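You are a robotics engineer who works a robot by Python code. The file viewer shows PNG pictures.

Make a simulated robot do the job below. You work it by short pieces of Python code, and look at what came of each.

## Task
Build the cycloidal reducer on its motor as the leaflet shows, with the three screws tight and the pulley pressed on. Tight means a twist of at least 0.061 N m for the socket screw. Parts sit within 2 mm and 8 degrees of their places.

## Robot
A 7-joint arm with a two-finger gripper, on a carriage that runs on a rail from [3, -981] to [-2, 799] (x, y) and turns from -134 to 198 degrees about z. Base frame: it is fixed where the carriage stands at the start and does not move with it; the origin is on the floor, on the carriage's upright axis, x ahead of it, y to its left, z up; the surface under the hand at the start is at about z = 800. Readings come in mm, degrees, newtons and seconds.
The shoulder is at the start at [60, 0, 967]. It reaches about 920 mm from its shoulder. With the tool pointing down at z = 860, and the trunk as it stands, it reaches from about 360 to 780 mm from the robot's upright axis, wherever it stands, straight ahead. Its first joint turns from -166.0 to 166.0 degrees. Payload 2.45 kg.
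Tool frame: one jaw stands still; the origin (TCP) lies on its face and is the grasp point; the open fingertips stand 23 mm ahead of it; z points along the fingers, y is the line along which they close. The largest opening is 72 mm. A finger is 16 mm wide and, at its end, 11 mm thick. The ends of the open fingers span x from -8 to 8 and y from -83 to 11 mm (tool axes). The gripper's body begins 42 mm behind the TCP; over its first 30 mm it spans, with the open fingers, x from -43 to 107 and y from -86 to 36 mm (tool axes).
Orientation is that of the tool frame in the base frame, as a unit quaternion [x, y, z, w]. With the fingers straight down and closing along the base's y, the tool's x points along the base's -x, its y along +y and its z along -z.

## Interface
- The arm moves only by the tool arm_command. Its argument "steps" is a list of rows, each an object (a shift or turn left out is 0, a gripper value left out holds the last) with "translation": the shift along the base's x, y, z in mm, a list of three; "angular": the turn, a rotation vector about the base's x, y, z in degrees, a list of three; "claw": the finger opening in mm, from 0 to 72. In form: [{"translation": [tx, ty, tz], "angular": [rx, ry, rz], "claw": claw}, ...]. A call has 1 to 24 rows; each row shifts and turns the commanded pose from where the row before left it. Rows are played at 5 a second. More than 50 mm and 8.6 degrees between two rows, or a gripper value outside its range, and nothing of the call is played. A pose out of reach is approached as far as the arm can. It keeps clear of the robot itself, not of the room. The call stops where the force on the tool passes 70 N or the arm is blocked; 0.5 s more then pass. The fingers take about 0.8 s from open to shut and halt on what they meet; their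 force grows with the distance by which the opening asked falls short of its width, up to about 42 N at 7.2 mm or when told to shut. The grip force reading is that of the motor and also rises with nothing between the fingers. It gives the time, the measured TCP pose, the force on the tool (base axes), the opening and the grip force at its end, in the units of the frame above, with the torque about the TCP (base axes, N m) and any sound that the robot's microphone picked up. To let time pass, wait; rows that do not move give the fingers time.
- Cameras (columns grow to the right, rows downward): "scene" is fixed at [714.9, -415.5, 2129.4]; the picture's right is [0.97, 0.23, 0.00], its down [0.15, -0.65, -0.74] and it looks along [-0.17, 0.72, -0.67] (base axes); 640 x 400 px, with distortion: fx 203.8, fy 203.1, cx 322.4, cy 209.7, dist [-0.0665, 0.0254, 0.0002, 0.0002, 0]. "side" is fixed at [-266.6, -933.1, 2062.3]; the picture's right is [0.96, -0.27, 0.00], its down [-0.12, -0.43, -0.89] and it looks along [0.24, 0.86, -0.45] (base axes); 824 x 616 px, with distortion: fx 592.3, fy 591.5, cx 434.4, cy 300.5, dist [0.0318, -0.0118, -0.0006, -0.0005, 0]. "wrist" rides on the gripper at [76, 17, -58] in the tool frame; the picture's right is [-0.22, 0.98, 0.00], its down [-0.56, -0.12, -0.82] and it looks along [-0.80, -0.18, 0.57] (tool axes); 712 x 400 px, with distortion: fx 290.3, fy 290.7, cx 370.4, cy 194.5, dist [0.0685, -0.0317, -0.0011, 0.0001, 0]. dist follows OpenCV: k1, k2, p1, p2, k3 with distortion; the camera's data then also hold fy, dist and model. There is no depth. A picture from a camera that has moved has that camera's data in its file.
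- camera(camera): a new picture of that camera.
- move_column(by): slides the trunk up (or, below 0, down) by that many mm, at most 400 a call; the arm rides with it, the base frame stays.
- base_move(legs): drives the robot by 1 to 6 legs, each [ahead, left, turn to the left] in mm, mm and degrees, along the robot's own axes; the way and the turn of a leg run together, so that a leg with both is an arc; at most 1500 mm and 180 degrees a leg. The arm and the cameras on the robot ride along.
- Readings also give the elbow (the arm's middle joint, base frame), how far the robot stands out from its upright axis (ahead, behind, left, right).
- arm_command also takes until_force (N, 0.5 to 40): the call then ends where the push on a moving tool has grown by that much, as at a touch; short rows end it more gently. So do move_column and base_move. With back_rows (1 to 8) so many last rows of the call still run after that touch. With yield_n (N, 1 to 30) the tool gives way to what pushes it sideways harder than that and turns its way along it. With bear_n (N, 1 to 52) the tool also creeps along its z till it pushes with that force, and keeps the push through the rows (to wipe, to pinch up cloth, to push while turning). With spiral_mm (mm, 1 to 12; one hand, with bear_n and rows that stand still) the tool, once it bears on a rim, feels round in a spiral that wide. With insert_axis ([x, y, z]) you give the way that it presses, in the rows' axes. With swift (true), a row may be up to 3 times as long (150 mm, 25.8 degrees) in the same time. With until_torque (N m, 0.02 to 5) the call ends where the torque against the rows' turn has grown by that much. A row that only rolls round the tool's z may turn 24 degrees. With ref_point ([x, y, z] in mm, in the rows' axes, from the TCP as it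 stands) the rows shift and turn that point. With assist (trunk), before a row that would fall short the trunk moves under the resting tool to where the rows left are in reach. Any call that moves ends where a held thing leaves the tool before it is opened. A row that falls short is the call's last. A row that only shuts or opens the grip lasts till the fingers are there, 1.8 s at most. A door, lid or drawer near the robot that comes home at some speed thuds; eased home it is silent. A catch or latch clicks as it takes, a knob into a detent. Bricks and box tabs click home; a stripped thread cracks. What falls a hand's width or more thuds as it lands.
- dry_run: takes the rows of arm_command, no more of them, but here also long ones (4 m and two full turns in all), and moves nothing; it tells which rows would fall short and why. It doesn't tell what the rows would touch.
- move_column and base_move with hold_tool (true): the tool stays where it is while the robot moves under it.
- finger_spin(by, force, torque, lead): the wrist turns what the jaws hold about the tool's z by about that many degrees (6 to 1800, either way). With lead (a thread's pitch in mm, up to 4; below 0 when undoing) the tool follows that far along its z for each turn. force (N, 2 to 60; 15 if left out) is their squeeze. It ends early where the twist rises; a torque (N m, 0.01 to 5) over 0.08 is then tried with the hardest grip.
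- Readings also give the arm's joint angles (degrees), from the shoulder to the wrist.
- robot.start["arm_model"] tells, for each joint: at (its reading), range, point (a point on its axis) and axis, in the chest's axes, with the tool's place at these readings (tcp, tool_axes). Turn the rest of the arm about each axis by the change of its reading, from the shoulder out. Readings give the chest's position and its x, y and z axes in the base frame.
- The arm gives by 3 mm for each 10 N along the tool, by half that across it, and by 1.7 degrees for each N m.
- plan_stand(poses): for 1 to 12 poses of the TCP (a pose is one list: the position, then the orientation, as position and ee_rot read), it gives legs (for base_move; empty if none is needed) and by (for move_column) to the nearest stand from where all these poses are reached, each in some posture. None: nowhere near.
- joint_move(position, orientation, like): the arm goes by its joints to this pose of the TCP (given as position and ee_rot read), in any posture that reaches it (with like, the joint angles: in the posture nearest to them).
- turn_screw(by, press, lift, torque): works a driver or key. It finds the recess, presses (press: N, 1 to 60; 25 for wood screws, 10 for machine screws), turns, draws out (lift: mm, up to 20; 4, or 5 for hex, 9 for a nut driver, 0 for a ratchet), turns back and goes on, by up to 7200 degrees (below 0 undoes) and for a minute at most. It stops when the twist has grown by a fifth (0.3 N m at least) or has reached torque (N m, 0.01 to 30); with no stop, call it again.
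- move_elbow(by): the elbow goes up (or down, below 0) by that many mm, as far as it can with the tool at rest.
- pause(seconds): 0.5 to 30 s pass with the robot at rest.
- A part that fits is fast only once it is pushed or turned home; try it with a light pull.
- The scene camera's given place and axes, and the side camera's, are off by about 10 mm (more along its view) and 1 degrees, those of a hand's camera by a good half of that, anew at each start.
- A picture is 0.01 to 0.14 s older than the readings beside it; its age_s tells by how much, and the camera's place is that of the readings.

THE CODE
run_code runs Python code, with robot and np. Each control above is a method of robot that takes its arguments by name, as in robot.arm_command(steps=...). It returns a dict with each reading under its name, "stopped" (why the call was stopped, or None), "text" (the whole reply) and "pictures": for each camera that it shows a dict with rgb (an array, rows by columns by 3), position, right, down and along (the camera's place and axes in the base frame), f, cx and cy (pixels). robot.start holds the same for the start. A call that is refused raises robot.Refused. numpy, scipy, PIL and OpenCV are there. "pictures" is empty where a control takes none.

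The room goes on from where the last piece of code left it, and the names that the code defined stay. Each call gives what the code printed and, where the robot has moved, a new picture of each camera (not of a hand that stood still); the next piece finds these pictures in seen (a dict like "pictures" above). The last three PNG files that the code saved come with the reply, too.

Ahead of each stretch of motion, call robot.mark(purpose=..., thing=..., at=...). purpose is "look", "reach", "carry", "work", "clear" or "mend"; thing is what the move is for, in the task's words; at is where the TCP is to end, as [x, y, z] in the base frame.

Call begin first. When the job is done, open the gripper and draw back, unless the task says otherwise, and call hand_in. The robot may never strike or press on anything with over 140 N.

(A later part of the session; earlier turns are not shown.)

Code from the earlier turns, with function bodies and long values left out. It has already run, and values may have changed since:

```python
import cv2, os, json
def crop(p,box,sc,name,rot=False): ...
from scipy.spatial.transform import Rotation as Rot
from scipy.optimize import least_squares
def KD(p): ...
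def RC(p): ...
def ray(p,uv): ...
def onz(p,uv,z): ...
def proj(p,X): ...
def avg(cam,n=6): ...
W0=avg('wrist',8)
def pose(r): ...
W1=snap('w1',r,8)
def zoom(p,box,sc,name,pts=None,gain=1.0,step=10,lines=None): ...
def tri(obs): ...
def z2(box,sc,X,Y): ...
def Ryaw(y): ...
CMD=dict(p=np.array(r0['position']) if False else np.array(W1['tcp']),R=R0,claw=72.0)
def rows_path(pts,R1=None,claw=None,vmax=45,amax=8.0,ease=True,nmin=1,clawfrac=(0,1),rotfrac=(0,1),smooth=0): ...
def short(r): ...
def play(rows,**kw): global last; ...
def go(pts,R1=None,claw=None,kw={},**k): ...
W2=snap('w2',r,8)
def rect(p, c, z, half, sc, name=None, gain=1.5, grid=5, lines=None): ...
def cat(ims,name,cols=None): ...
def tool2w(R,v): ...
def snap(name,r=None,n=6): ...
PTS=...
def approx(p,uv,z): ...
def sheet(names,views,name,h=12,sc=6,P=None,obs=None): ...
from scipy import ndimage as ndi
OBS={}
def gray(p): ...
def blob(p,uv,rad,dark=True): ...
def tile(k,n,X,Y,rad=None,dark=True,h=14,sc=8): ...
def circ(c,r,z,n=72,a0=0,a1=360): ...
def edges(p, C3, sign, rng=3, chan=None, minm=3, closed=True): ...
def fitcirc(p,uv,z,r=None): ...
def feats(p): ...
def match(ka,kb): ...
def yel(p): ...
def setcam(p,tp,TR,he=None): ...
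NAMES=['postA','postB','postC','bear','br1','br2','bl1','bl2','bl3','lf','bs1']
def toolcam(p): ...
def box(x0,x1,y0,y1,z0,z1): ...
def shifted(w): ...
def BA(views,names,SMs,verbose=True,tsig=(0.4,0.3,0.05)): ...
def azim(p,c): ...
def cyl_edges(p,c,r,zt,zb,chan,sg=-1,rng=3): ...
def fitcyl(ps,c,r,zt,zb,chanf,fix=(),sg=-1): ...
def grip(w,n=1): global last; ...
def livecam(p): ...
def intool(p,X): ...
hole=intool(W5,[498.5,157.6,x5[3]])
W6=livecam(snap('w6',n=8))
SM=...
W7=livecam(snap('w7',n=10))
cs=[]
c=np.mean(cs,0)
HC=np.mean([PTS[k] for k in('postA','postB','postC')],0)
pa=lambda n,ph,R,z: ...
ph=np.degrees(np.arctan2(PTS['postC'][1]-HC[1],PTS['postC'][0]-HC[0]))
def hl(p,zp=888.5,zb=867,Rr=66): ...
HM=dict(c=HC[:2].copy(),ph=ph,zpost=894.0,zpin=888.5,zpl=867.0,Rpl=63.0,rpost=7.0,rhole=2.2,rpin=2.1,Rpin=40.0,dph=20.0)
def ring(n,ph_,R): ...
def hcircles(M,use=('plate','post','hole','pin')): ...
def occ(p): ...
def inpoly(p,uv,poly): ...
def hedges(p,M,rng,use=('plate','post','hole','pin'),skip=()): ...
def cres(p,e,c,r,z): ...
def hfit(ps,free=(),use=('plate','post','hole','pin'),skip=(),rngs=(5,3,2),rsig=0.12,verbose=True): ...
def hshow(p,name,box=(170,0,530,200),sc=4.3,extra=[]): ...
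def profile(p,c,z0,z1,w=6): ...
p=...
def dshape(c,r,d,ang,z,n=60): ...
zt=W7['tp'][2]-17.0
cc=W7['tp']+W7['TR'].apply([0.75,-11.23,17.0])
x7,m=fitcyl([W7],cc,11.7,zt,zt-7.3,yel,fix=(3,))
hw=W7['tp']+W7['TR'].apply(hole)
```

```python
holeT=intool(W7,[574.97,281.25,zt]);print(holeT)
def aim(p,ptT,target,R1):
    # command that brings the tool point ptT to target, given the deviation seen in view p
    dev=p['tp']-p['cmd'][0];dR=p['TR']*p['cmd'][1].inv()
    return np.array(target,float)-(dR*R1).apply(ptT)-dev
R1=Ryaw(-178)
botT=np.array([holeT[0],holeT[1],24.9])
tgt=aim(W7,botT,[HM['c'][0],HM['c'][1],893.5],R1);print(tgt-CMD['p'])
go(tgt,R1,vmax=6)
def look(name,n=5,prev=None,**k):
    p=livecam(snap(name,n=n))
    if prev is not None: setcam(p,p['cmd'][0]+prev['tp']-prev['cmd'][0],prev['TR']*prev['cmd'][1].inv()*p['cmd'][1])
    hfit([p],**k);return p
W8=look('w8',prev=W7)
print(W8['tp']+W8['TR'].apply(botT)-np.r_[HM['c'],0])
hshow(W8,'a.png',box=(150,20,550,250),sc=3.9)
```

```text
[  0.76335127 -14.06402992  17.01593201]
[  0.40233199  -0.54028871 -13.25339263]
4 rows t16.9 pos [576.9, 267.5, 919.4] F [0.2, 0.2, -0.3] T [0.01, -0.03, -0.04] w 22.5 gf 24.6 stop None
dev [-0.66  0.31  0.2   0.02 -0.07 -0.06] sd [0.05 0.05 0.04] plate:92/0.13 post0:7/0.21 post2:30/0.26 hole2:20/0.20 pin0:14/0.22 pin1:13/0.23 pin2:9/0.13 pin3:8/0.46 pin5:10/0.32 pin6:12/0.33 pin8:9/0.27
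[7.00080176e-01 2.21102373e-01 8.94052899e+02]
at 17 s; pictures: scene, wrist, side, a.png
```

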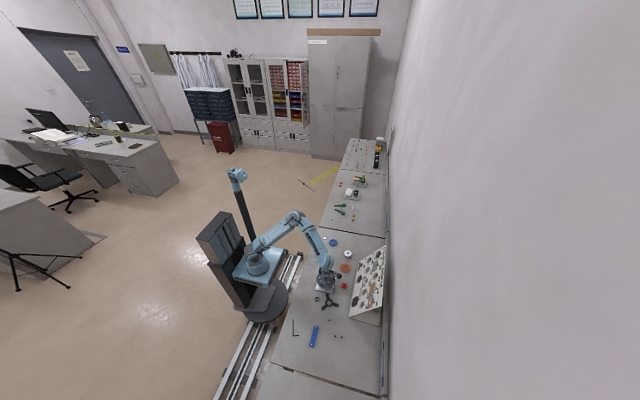

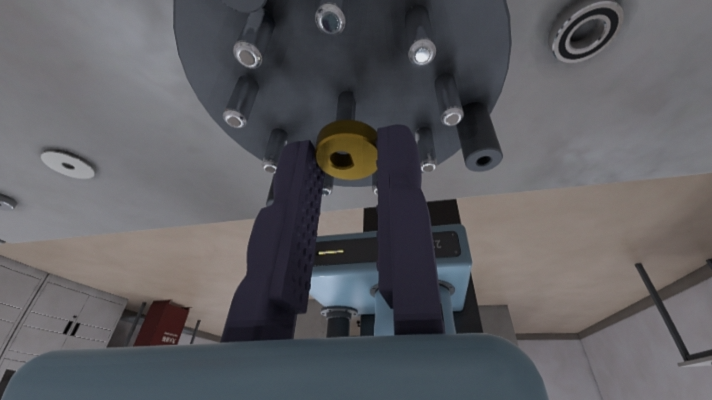

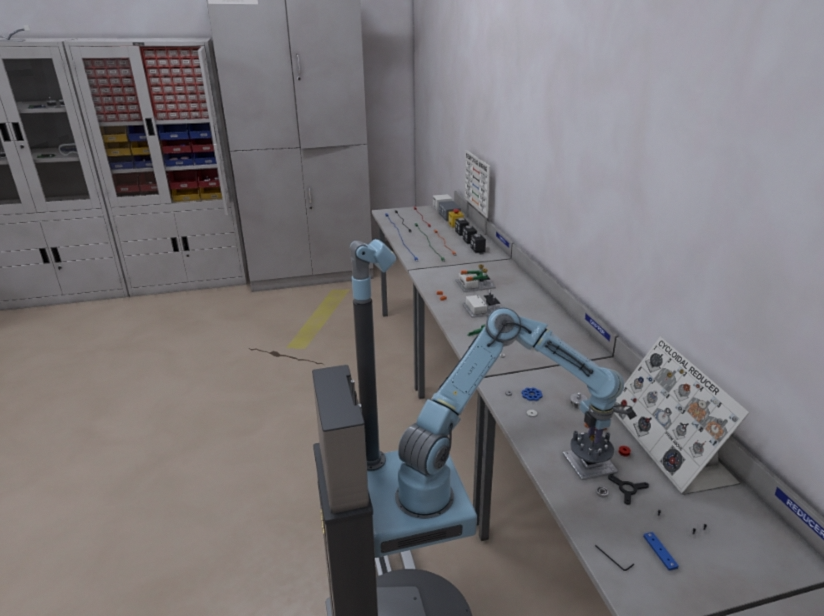

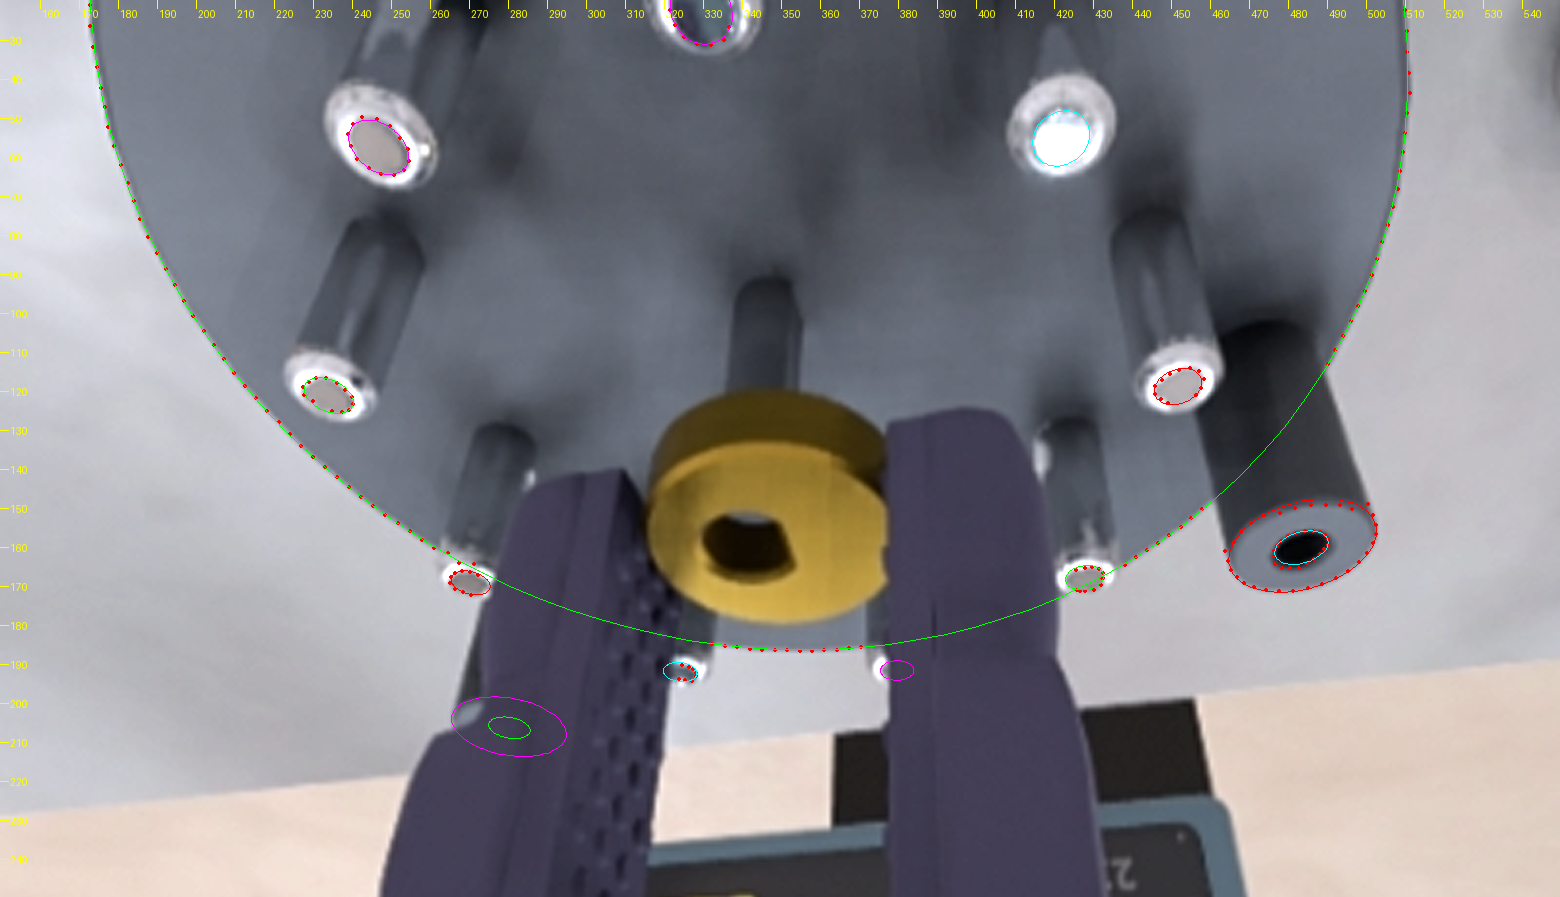

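```python
def push(dz,dxy=(0,0),step=2.0,force=6,first=None,**kw):
    global last
    rows=[];z=0
    n=int(np.ceil(abs(dz)/step));
    for i in range(n):
        rows.append(dict(translation=[float(dxy[0]) if i==0 else 0.,float(dxy[1]) if i==0 else 0.,dz/n]))
    p0=CMD['p'].copy()
    r=play(rows,until_force=force,**kw)
    CMD['p']=p0+[dxy[0],dxy[1],dz]
    if r['stopped']: CMD['p'][2]=r['position'][2]
    print(short(r));
    if r['stopped']: print(r['text'].split('\n')[0:2])
    return r
robot.mark(purpose='carry',thing='brass eccentric cam',at=[576,267,892])
r=push(-28,(-0.7,-0.2),step=2,force=6)
W9=look('w9',prev=W8)
print(W9['tp']+W9['TR'].apply(botT)-np.r_[HM['c'],0])
hshow(W9,'a.png',box=(150,20,550,270),sc=3.9)
```

```text
t20.0 pos [577.5, 266.5, 891.7] F [0.3, 3.3, 0.9] T [0.06, 0.01, 0.02] w 22.7 gf 24.5 stop None
dev [-0.48  0.    0.99  0.01 -0.13  0.03] sd [0.03 0.03 0.03] plate:97/0.19 post0:8/0.81 hole0:20/0.32 post2:29/0.43 hole2:20/0.33 pin0:6/0.19 pin1:14/0.26 pin5:5/0.16 pin6:10/0.32 pin7:7/0.21 pin8:11/0.26
[ 1.85854196e-01 -2.89803731e-01  8.66839891e+02]
at 20 s; pictures: scene, wrist, side, a.png
```

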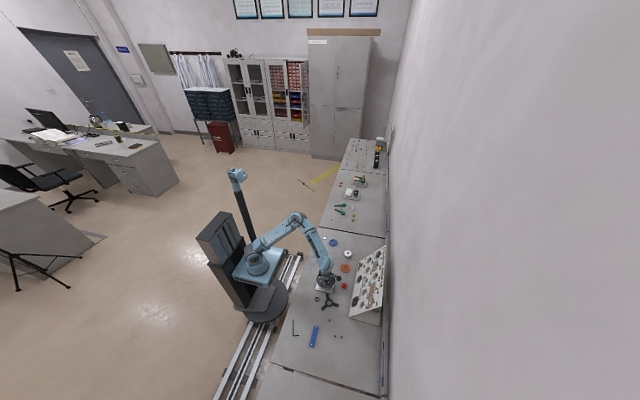

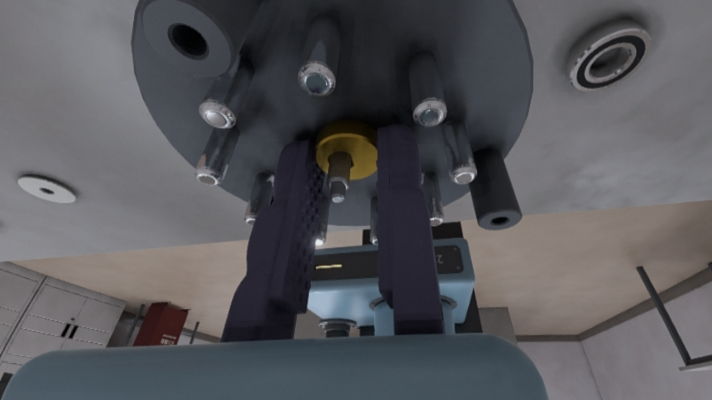

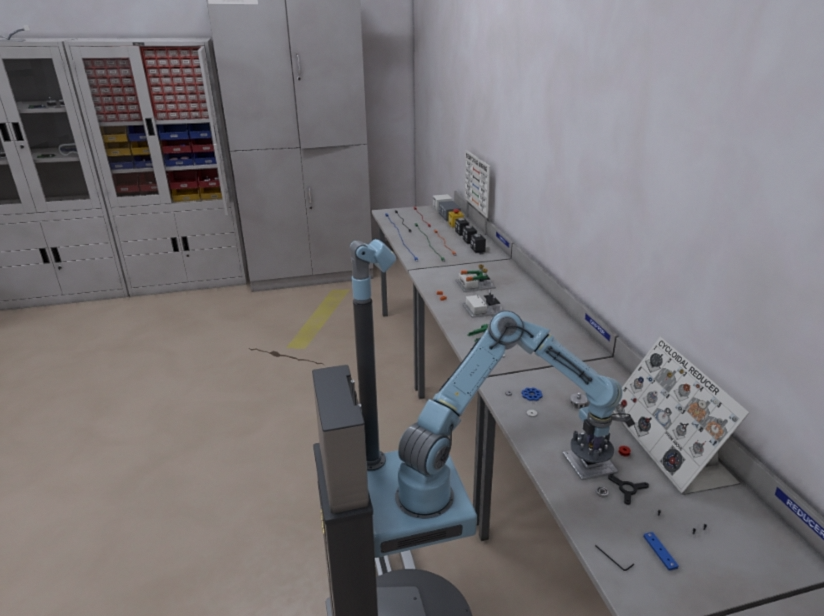

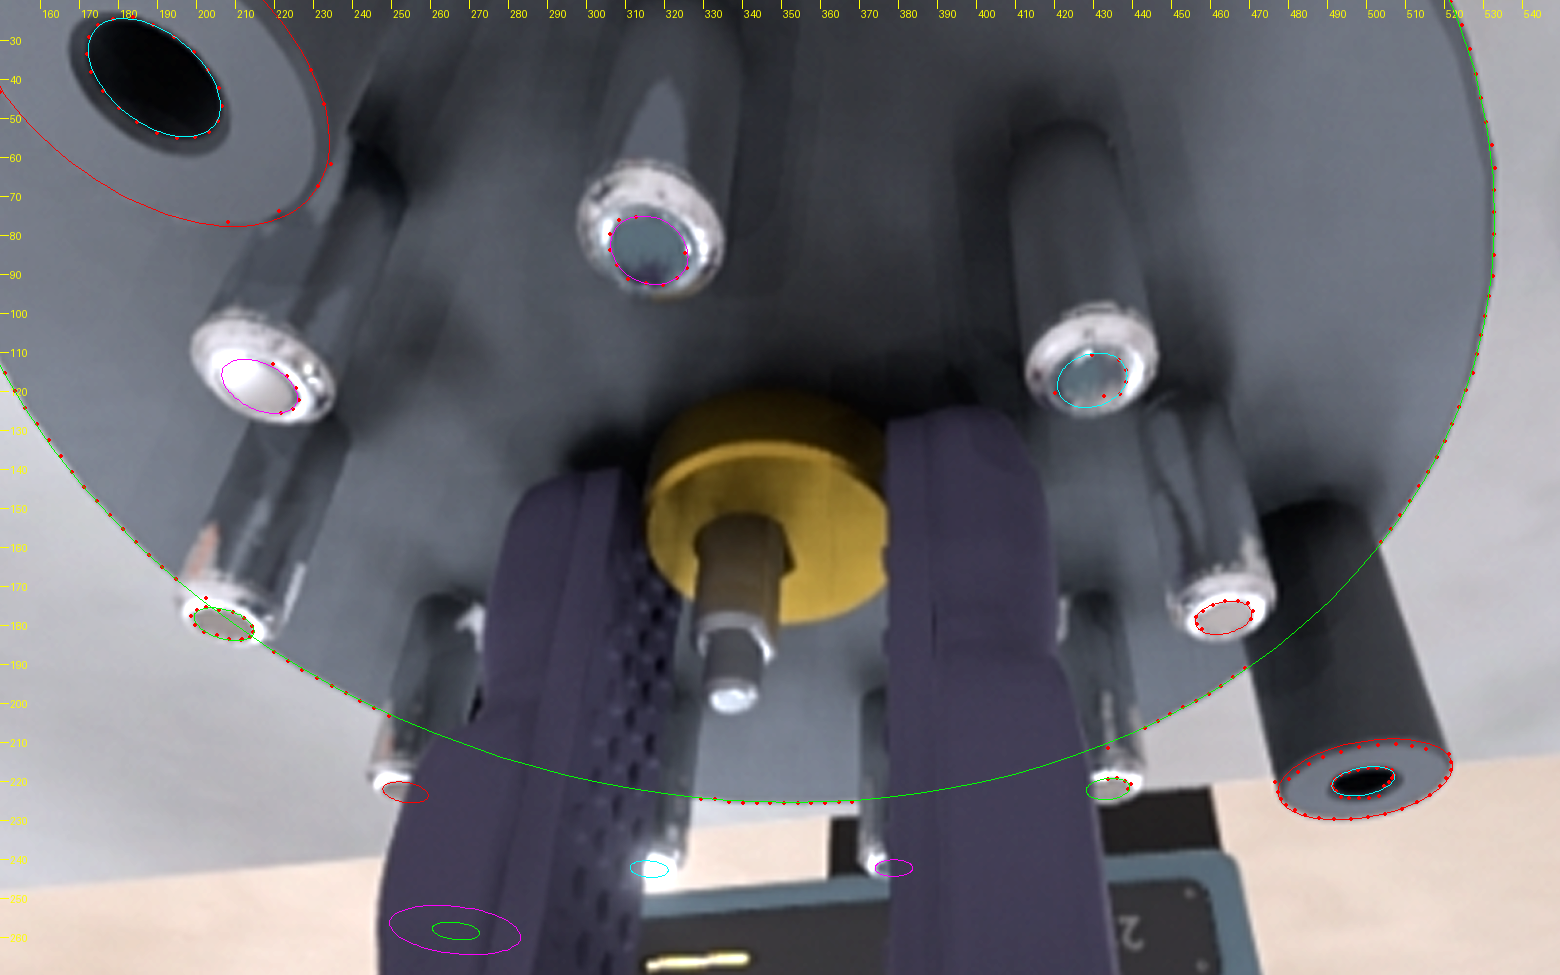

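```python
def org(p): a=p['rgb'].astype(float);return a[...,0]-a[...,2]
c=onz(W2,(596,158),808.5);print(c,onz(W1,(474,120),808.5),onz(W0,(684.5,82),808.5))
cat([rect(W,c,808.5,48,8,gain=1.5,grid=10) for W in (W0,W1,W2)],'a.png',2)
```

```text
[684.35470168 440.68521286 808.5       ] [685.13600544 440.11528391 808.5       ] [684.85337587 438.77304571 808.5       ]
at 20 s; pictures: a.png
```

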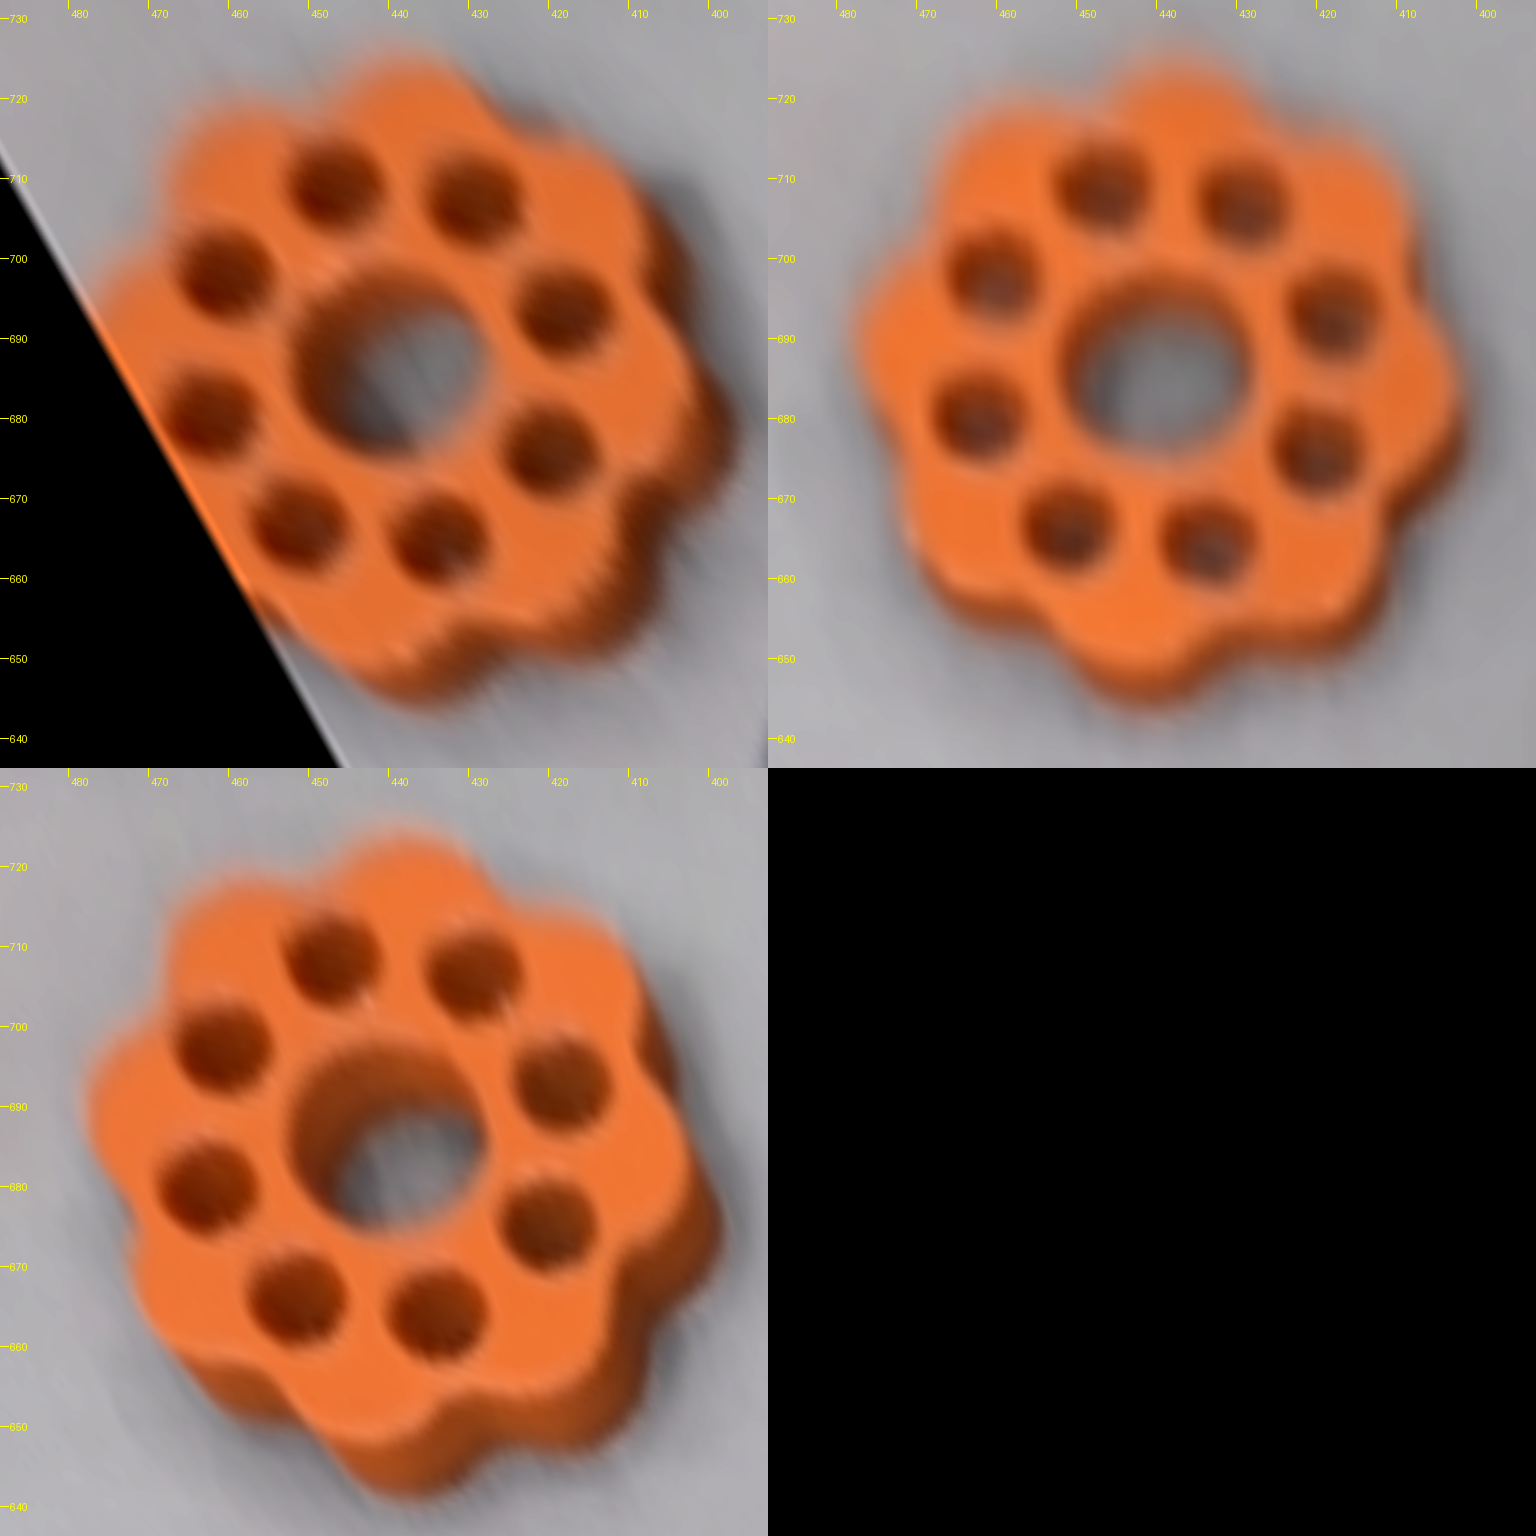

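```python
def cyc(c,ang,z,e=2.5,off=4.3,n=240,R=40.):
    t=np.linspace(0,2*np.pi,n,endpoint=False)
    P=R*np.exp(1j*t)-e*np.exp(9j*t);dP=1j*R*np.exp(1j*t)-9j*e*np.exp(9j*t)
    Q=(P+1j*off*dP/abs(dP))*np.exp(1j*np.radians(ang))+c[0]+1j*c[1]
    return np.c_[Q.real,Q.imag,np.full(n,z)]
DM=dict(e=2.5,off=4.3,Rh=23.,rh=6.,rb=12.2)
def dholes(c,ang,M=DM): return [np.array(c[:2])+M['Rh']*np.array([np.cos(np.radians(ang+45*i)),np.sin(np.radians(ang+45*i))]) for i in range(8)]
def purple(p,it=3):
    a=cv2.GaussianBlur(p['rgb'],(0,0),1).astype(float);R,G,B=a[...,0],a[...,1],a[...,2]
    m=(B-G>7)&(R-G>0.5)&(B-R<40);m=ndi.binary_opening(m,iterations=2);m[335:,:560]=True
    return ndi.binary_dilation(m,iterations=it)
def dfit(ps,c,ang,z,chanf,free=(),fixz=False,rngs=(4,2.5,1.5),outline=True,verbose=True):
    x=np.r_[c[0],c[1],ang,z,[DM[k] for k in free]]
    for rng in rngs:
        Es=[];M=dict(DM);M.update(zip(free,x[4:]))
        for p in ps:
            ch=chanf(p);mk=purple(p);E={}
            ok=lambda e:e[~mk[e[:,1].round().astype(int),e[:,0].round().astype(int)]] if len(e) else e
            for i,h in enumerate(dholes(x,x[2],M)): E[i]=ok(edges(p,circ(h,M['rh'],x[3],28),1,rng,ch)[0])
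            a=azim(p,x);E['b']=ok(edges(p,circ(x,M['rb'],x[3],48),1,rng,ch)[0])
            if outline: E['o']=ok(edges(p,cyc(x,x[2],x[3],M['e'],M['off']),-1,rng,ch)[0])
            Es.append(E)
        z0=x[3]
        def f(a):
            M=dict(DM);M.update(zip(free,a[4:]));R=[[(a[3]-z0)*(1000 if fixz else 0.01)]];H=dholes(a,a[2],M)
            for p,E in zip(ps,Es):
                for k,e in E.items():
                    if len(e)<3: continue
                    if k=='o':
                        C=proj(p,cyc(a,a[2],a[3],M['e'],M['off'],720));j=np.argmin(((e[:,None]-C[None])**2).sum(2),1);t=C[(j+1)%720]-C[j-1];t/=np.linalg.norm(t,axis=1)[:,None];d=e-C[j];v=d[:,0]*t[:,1]-d[:,1]*t[:,0]
                    elif k=='b': v=cres(p,e,a[:2],M['rb'],a[3])
                    else: v=cres(p,e,H[k],M['rh'],a[3])
                    R.append(v)
            return np.concatenate(R)
        o=least_squares(f,x,loss='soft_l1',f_scale=0.3,diff_step=1e-6,x_scale='jac');x=o.x
    DM.update(zip(free,x[4:]))
    if verbose: print('disc',x.round(2),'med res %.2f n %d'%(np.median(np.abs(o.fun)),len(o.fun)))
    return x[:4]
def dlines(p,x): return [proj(p,np.r_[cyc(x,x[2],x[3],DM['e'],DM['off']),cyc(x,x[2],x[3],DM['e'],DM['off'])[:1]]),proj(p,circ(x,DM['rb'],x[3],60,0,359.9))]+[proj(p,circ(h,DM['rh'],x[3],30,0,359.9)) for h in dholes(x,x[2])]
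red=lambda p:p['rgb'][...,0].astype(float)*1.5-p['rgb'][...,2]*0.5
OD=dfit([W0,W1,W2],(686.2,440.2),18.5,808.5,red,free=('e','off','Rh','rh','rb'))
zoom(W2,(540,115,655,195),12,'a.png',lines=dlines(W2,OD));
for e_,off_ in((DM['e'],DM['off']),(2.5,4.2),(2.5,4.4)):
    C=cyc((0,0),0,0,e_,off_,2000);C=C[(C[:,0]>0)]
    print([ (w,round(2*C[np.abs(C[:,1])<w,0].max(),2)) for w in(7,7.5,8)])
robot.mark(purpose='carry',thing='brass eccentric cam',at=[577,267,891])
r=push(-1.2,(0,0.2),step=0.6,force=3)
```

```text
disc [686.51 440.31  16.41 808.32   2.17   4.24  23.02   5.61  11.88] med res 0.19 n 1472
[(7, np.float64(71.19)), (7.5, np.float64(71.43)), (8, np.float64(71.63))]
[(7, np.float64(71.61)), (7.5, np.float64(71.91)), (8, np.float64(72.11))]
[(7, np.float64(71.23)), (7.5, np.float64(71.52)), (8, np.float64(71.72))]
t21.2 pos [577.4, 266.6, 891.3] F [0.1, 1.1, 0.8] T [0.01, 0.02, -0.03] w 22.3 gf 24.7 stop stopped in row 2: the force on the tool changed by as much as was asked; the commanded pose now lies on the row's line, as far along as the tool got
['time: 21.2', 'position: [577.4, 266.6, 891.3]']
at 21 s; pictures: scene, wrist, side, a.png
```

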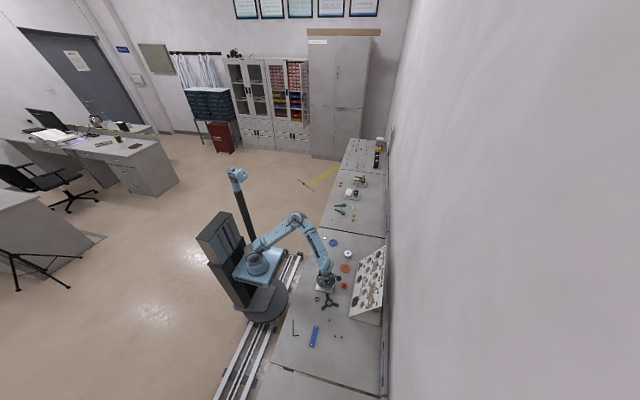

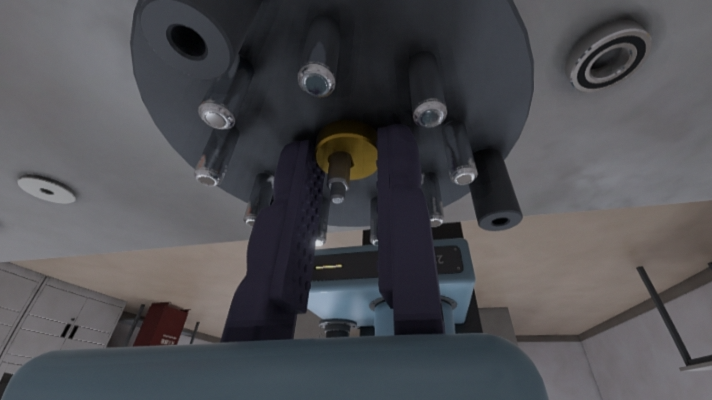

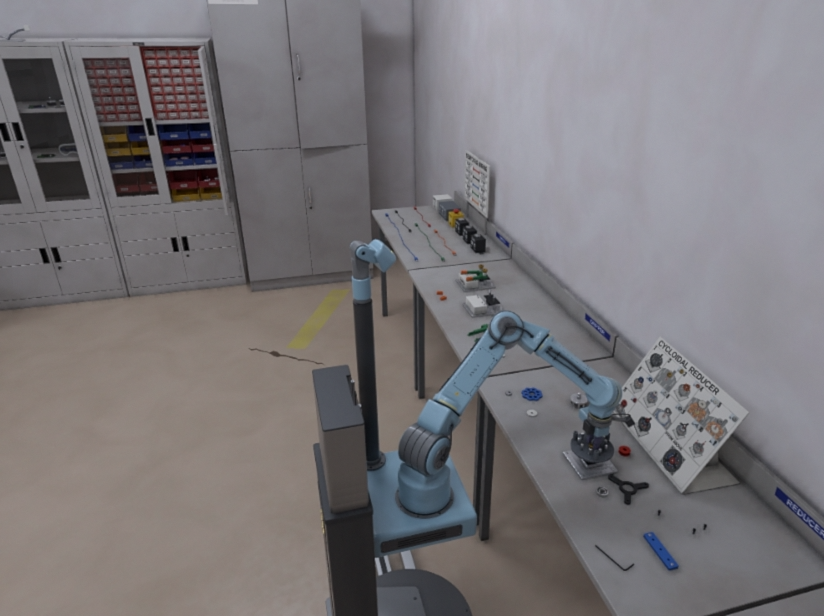

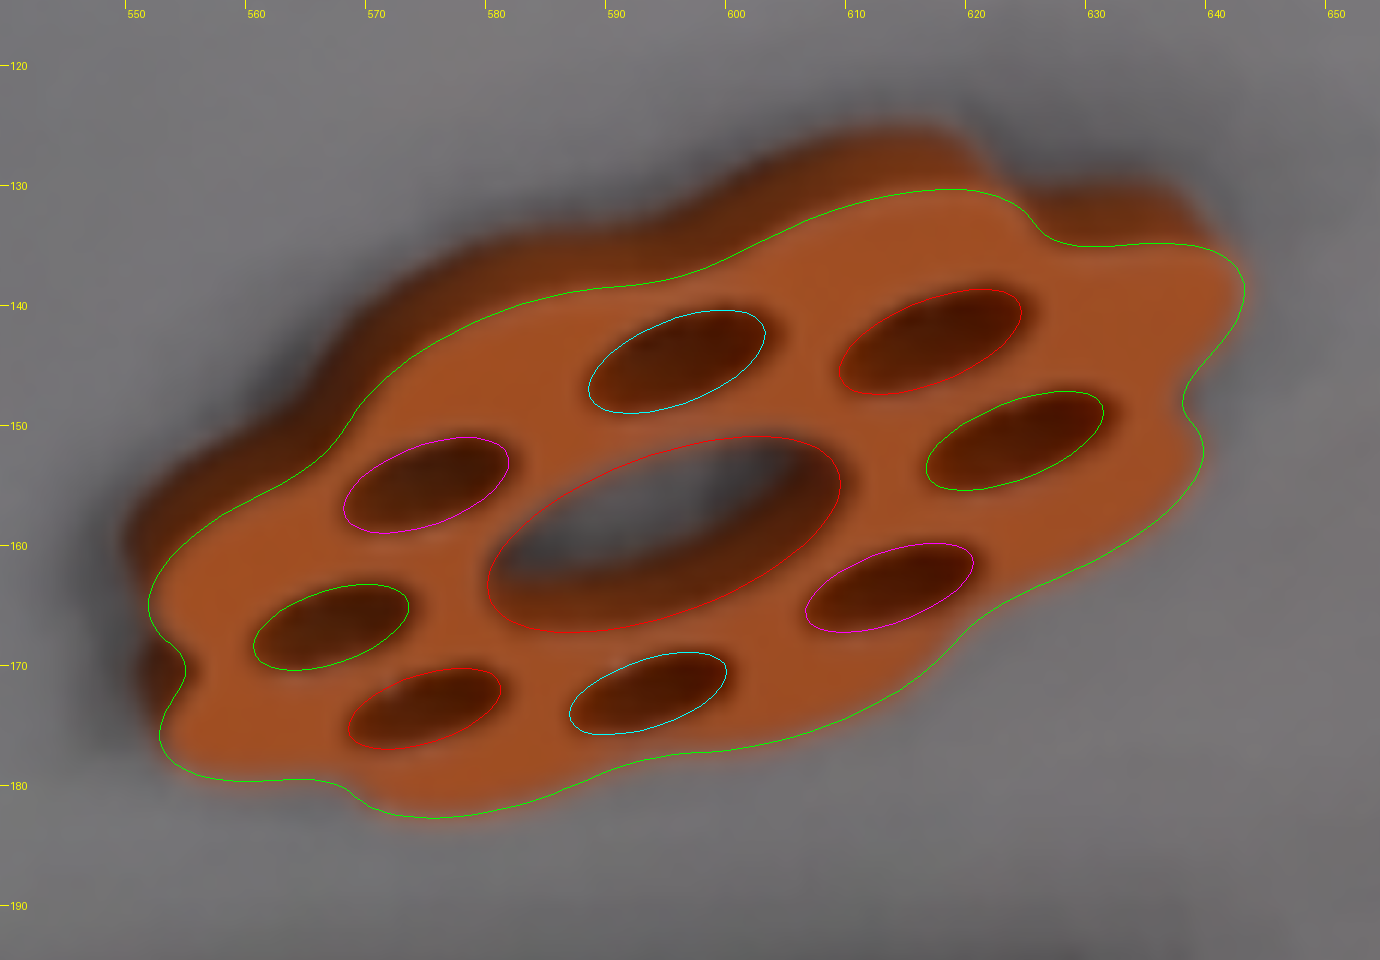

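```python
C=cyc((0,0),22.5,0,2.5,4.5,2880);C=C[(C[:,1]>20)&(C[:,0]>0)];C=C[np.argsort(C[:,0])]
print([(s_,round(float(np.interp(s_,C[:,0],C[:,1])),2)) for s_ in range(8,31)])
# keep the bookkeeping in step with the robot's commanded pose
CMD['p'][2]=890.4
robot.mark(purpose='clear',thing='brass eccentric cam',at=[577,266,930])
grip(28,1)
R1=Ryaw(-51.1)
tgt=np.array([OD[0],OD[1],858.])+R1.apply([21,33.5,0])
p0=CMD['p'].copy()
go([p0+[0,-0.8,3],p0+[0,-0.8,40]],vmax=14)
W10=look('w10',prev=W9)
cc=np.r_[HM['c']+[0,-2.5]]
xc,m=fitcyl([W10],cc,11.6,874.1,867.1,yel,fix=(3,4));print(xc.round(2),m,xc[:2]-HM['c'])
hshow(W10,'a.png',extra=[proj(W10,circ(xc,xc[2],xc[3]))])
```

```text
[(8, 34.7), (9, 33.59), (10, 32.42), (11, 31.46), (12, 30.79), (13, 30.35), (14, 30.09), (15, 29.99), (16, 30.0), (17, 30.08), (18, 30.16), (19, 30.19), (20, 30.14), (21, 30.0), (22, 29.76), (23, 29.42), (24, 28.97), (25, 28.39), (26, 27.66), (27, 26.74), (28, 25.56), (29, 23.94), (30, 21.01)]
t21.8 pos [577.7, 266.7, 891.2] F [-0.4, 0.6, 0.5] T [0.01, -0.04, 0.0] w 27.5 gf 0.1 stop None
4 rows t23.0 pos [578.3, 266.8, 932.0] F [0.3, -0.3, 0.0] T [0.0, 0.03, 0.02] w 27.5 gf 0.1 stop None
dev [-0.81  1.12  1.63  0.04 -0.02 -0.01] sd [0.08 0.07 0.05] plate:90/0.11 post2:29/0.20 hole2:20/0.12 pin0:14/0.25 pin1:13/0.11 pin3:14/0.28 pin5:11/0.09 pin6:12/0.30 pin7:6/1.47
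[576.99 278.61  11.75 874.1  867.1 ] 0.037980360136290435 [ 0.14339291 -2.1605986 ]
at 23 s; pictures: scene, wrist, side, a.png
```

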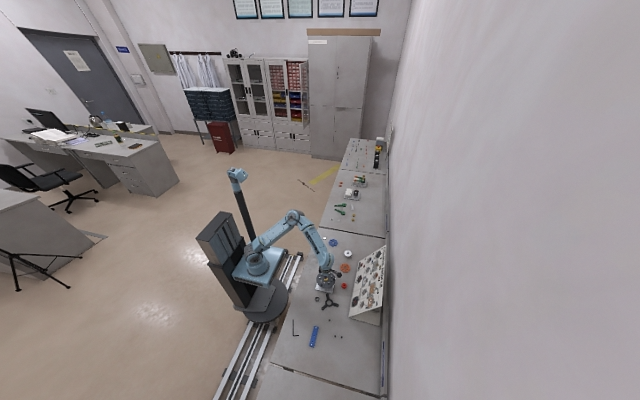

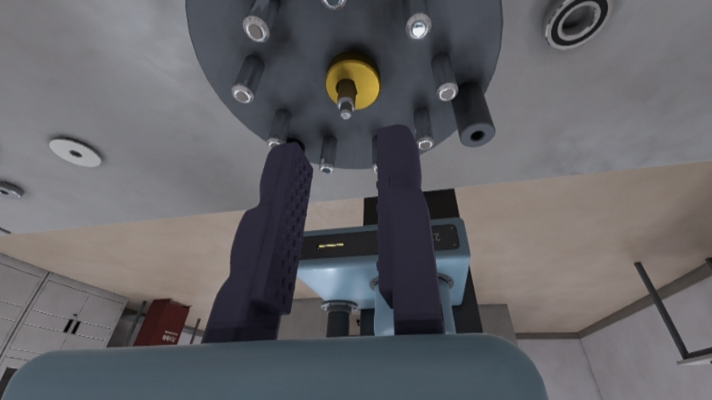

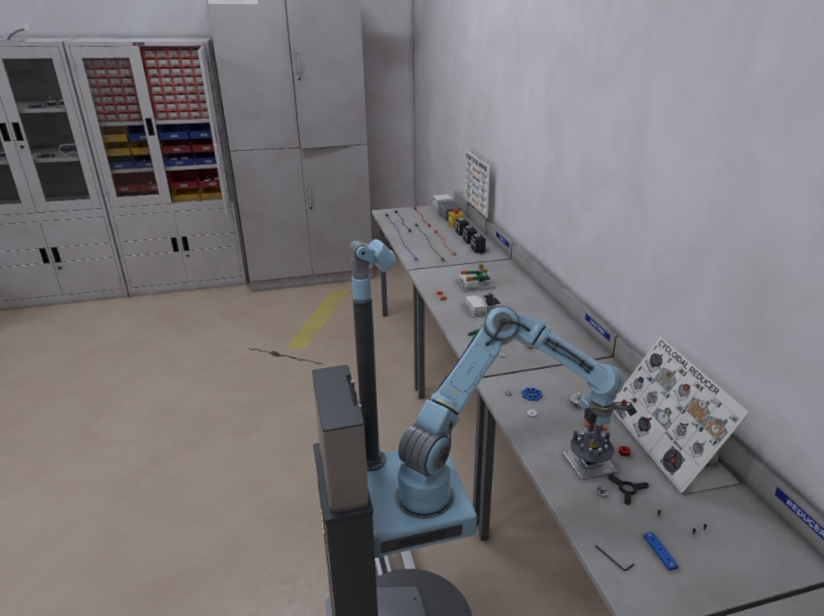

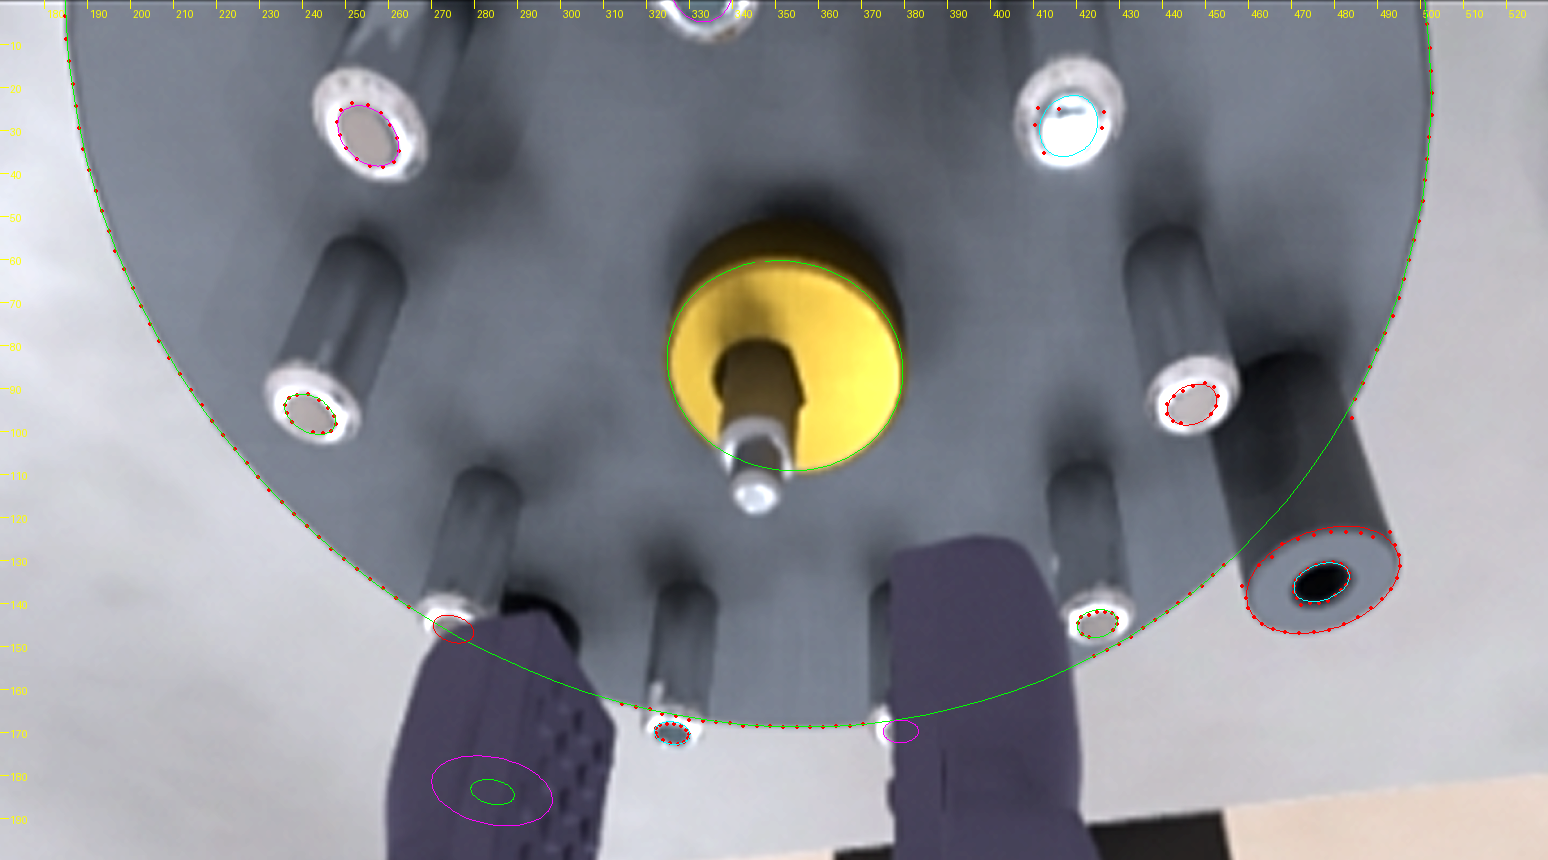

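```python
CAMC=xc.copy()
robot.mark(purpose='reach',thing='orange cycloidal disc',at=[float(tgt[0]),float(tgt[1]),828])
tgt[2]=856
r=go([[640,400,935],[tgt[0]-4,tgt[1]-4,900],tgt],R1,claw=67,smooth=40,rotfrac=(0,0.8))
W11=livecam(snap('w11'))
x=dfit([W11],OD,OD[2],OD[3],red,free=('e','off','rh','rb'),rngs=(6,4,2.5,1.5))
zoom(W11,(190,40,450,230),6,'a.png',lines=dlines(W11,x));
print(intool(W11,[x[0],x[1],x[3]]))
```

```text
22 rows t27.8 pos [698.5, 478.4, 856.6] F [-0.2, 0.4, 0.0] T [0.04, -0.01, 0.01] w 66.5 gf 0.1 stop None
disc [687.03 438.96  16.19 806.89   2.44   4.42   5.98  12.2 ] med res 0.11 n 459
[-22.37966937 -33.94268894  49.11072201]
at 28 s; pictures: scene, wrist, side, a.png
```

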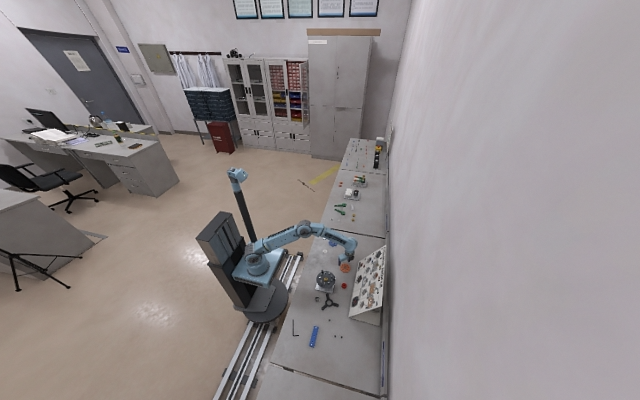

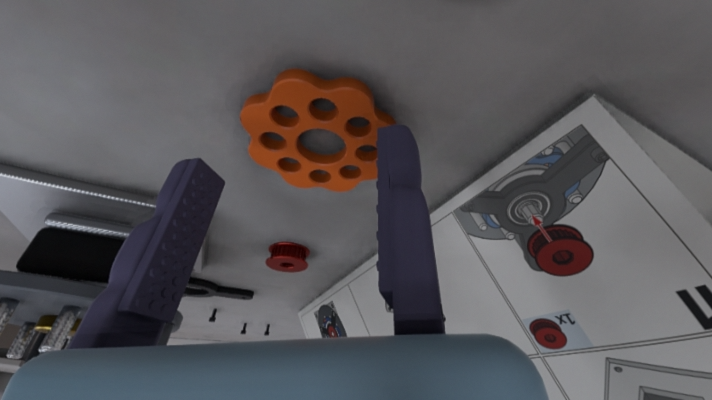

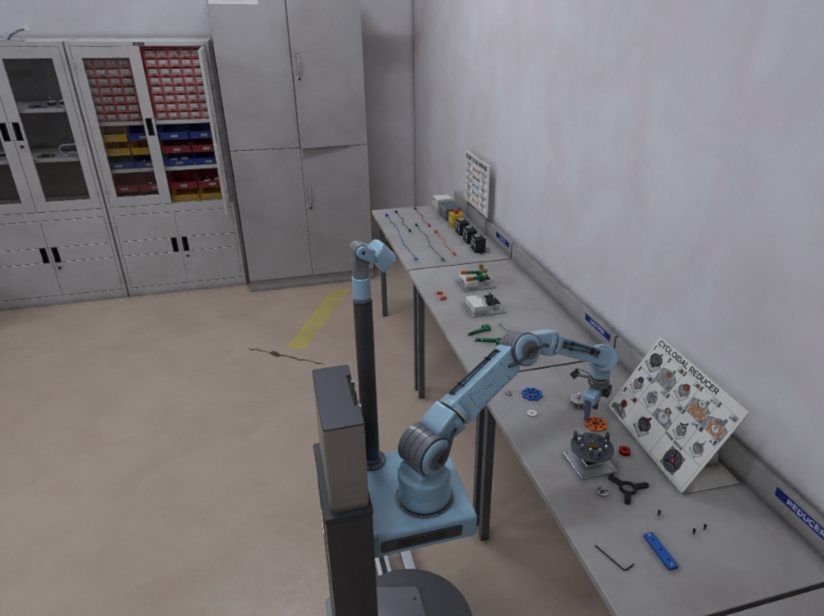

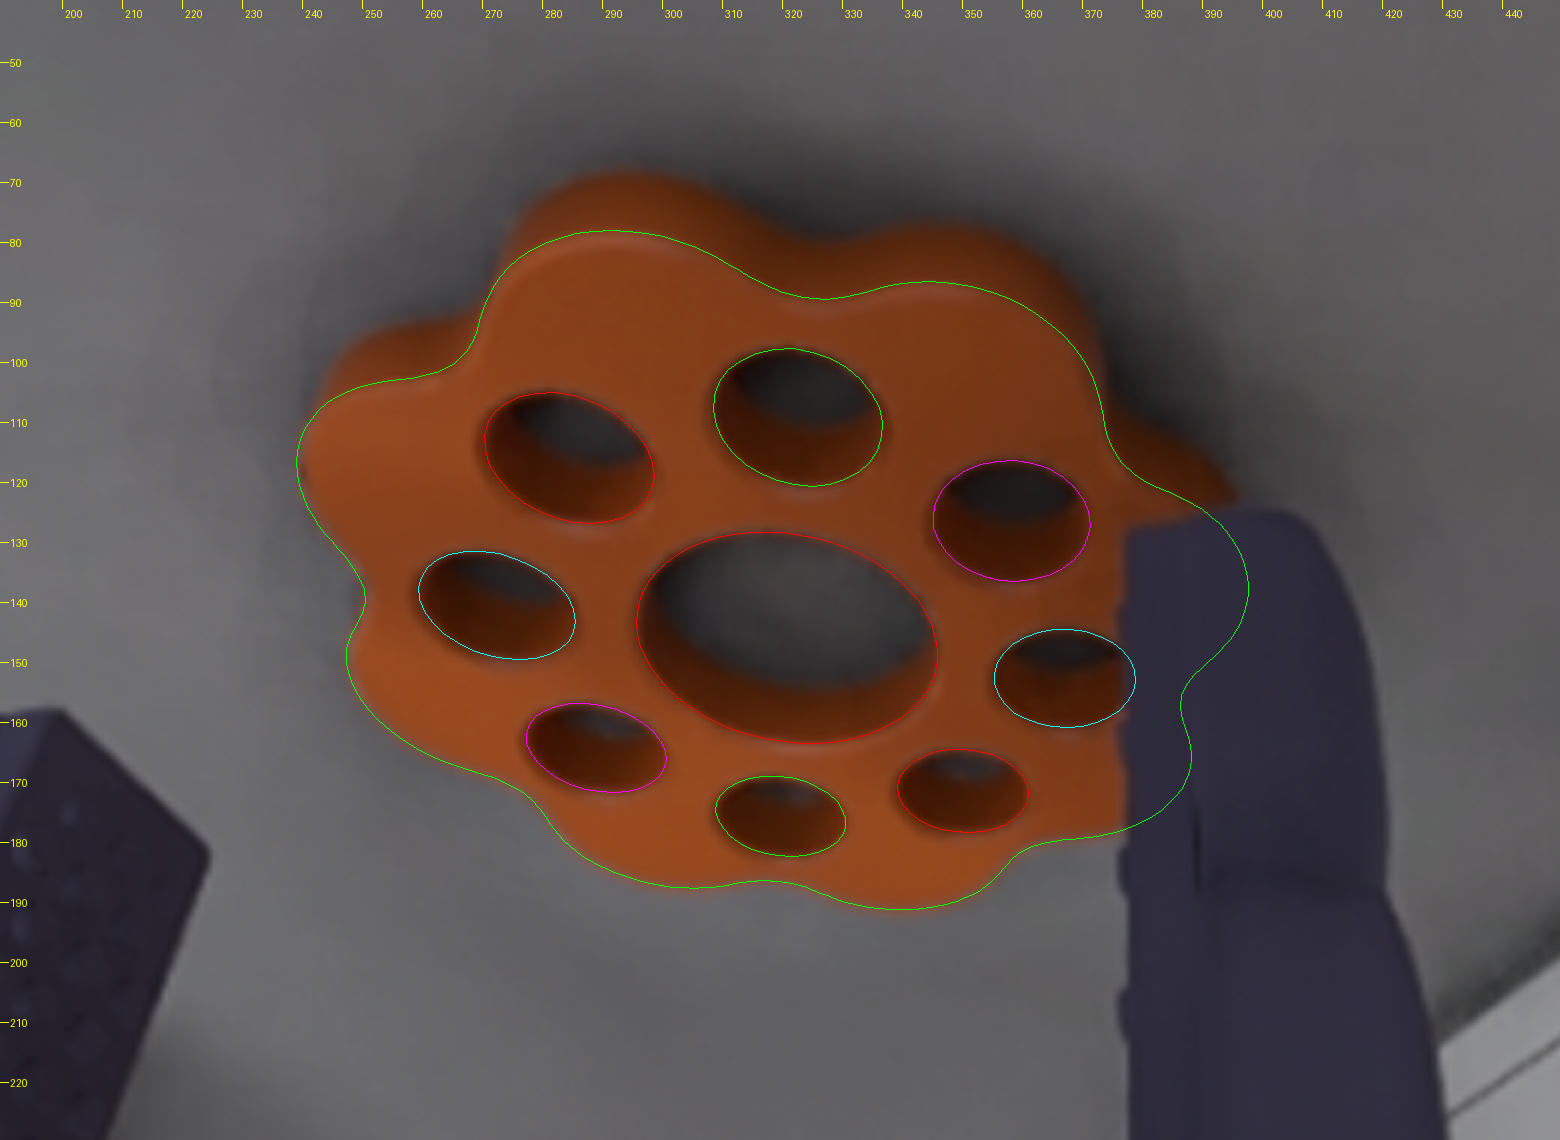

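```python
DM.update(e=2.5,off=4.45,Rh=23.,rh=6.,rb=12.2)
OD1=x.copy()
R1=Ryaw(x[2]-22.5-45)
tgt=np.array([x[0],x[1],x[3]+19.0])+R1.apply([21.6,32.0,0])
go(tgt+[0,0,7],R1,vmax=12)
push(-7,step=3.5,force=4)
W12=livecam(snap('w12',n=4))
x=dfit([W12],OD1,OD1[2],OD1[3],red,rngs=(5,3,1.5))
zoom(W12,(180,90,450,260),5.5,'a.png',lines=dlines(W12,x));
print(intool(W12,[x[0],x[1],x[3]]))
```

```text
2 rows t28.6 pos [699.1, 476.4, 833.4] F [0.9, 0.7, -0.1] T [-0.01, 0.01, 0.02] w 66.5 gf 0.1 stop None
t29.4 pos [698.9, 475.6, 827.3] F [-0.4, 1.0, -0.9] T [-0.02, 0.01, -0.02] w 66.5 gf 0.0 stop None
disc [686.03 439.34  15.92 807.5 ] med res 0.24 n 431
[-20.67263117 -32.53812437  18.38769834]
at 29 s; pictures: scene, wrist, side, a.png
```

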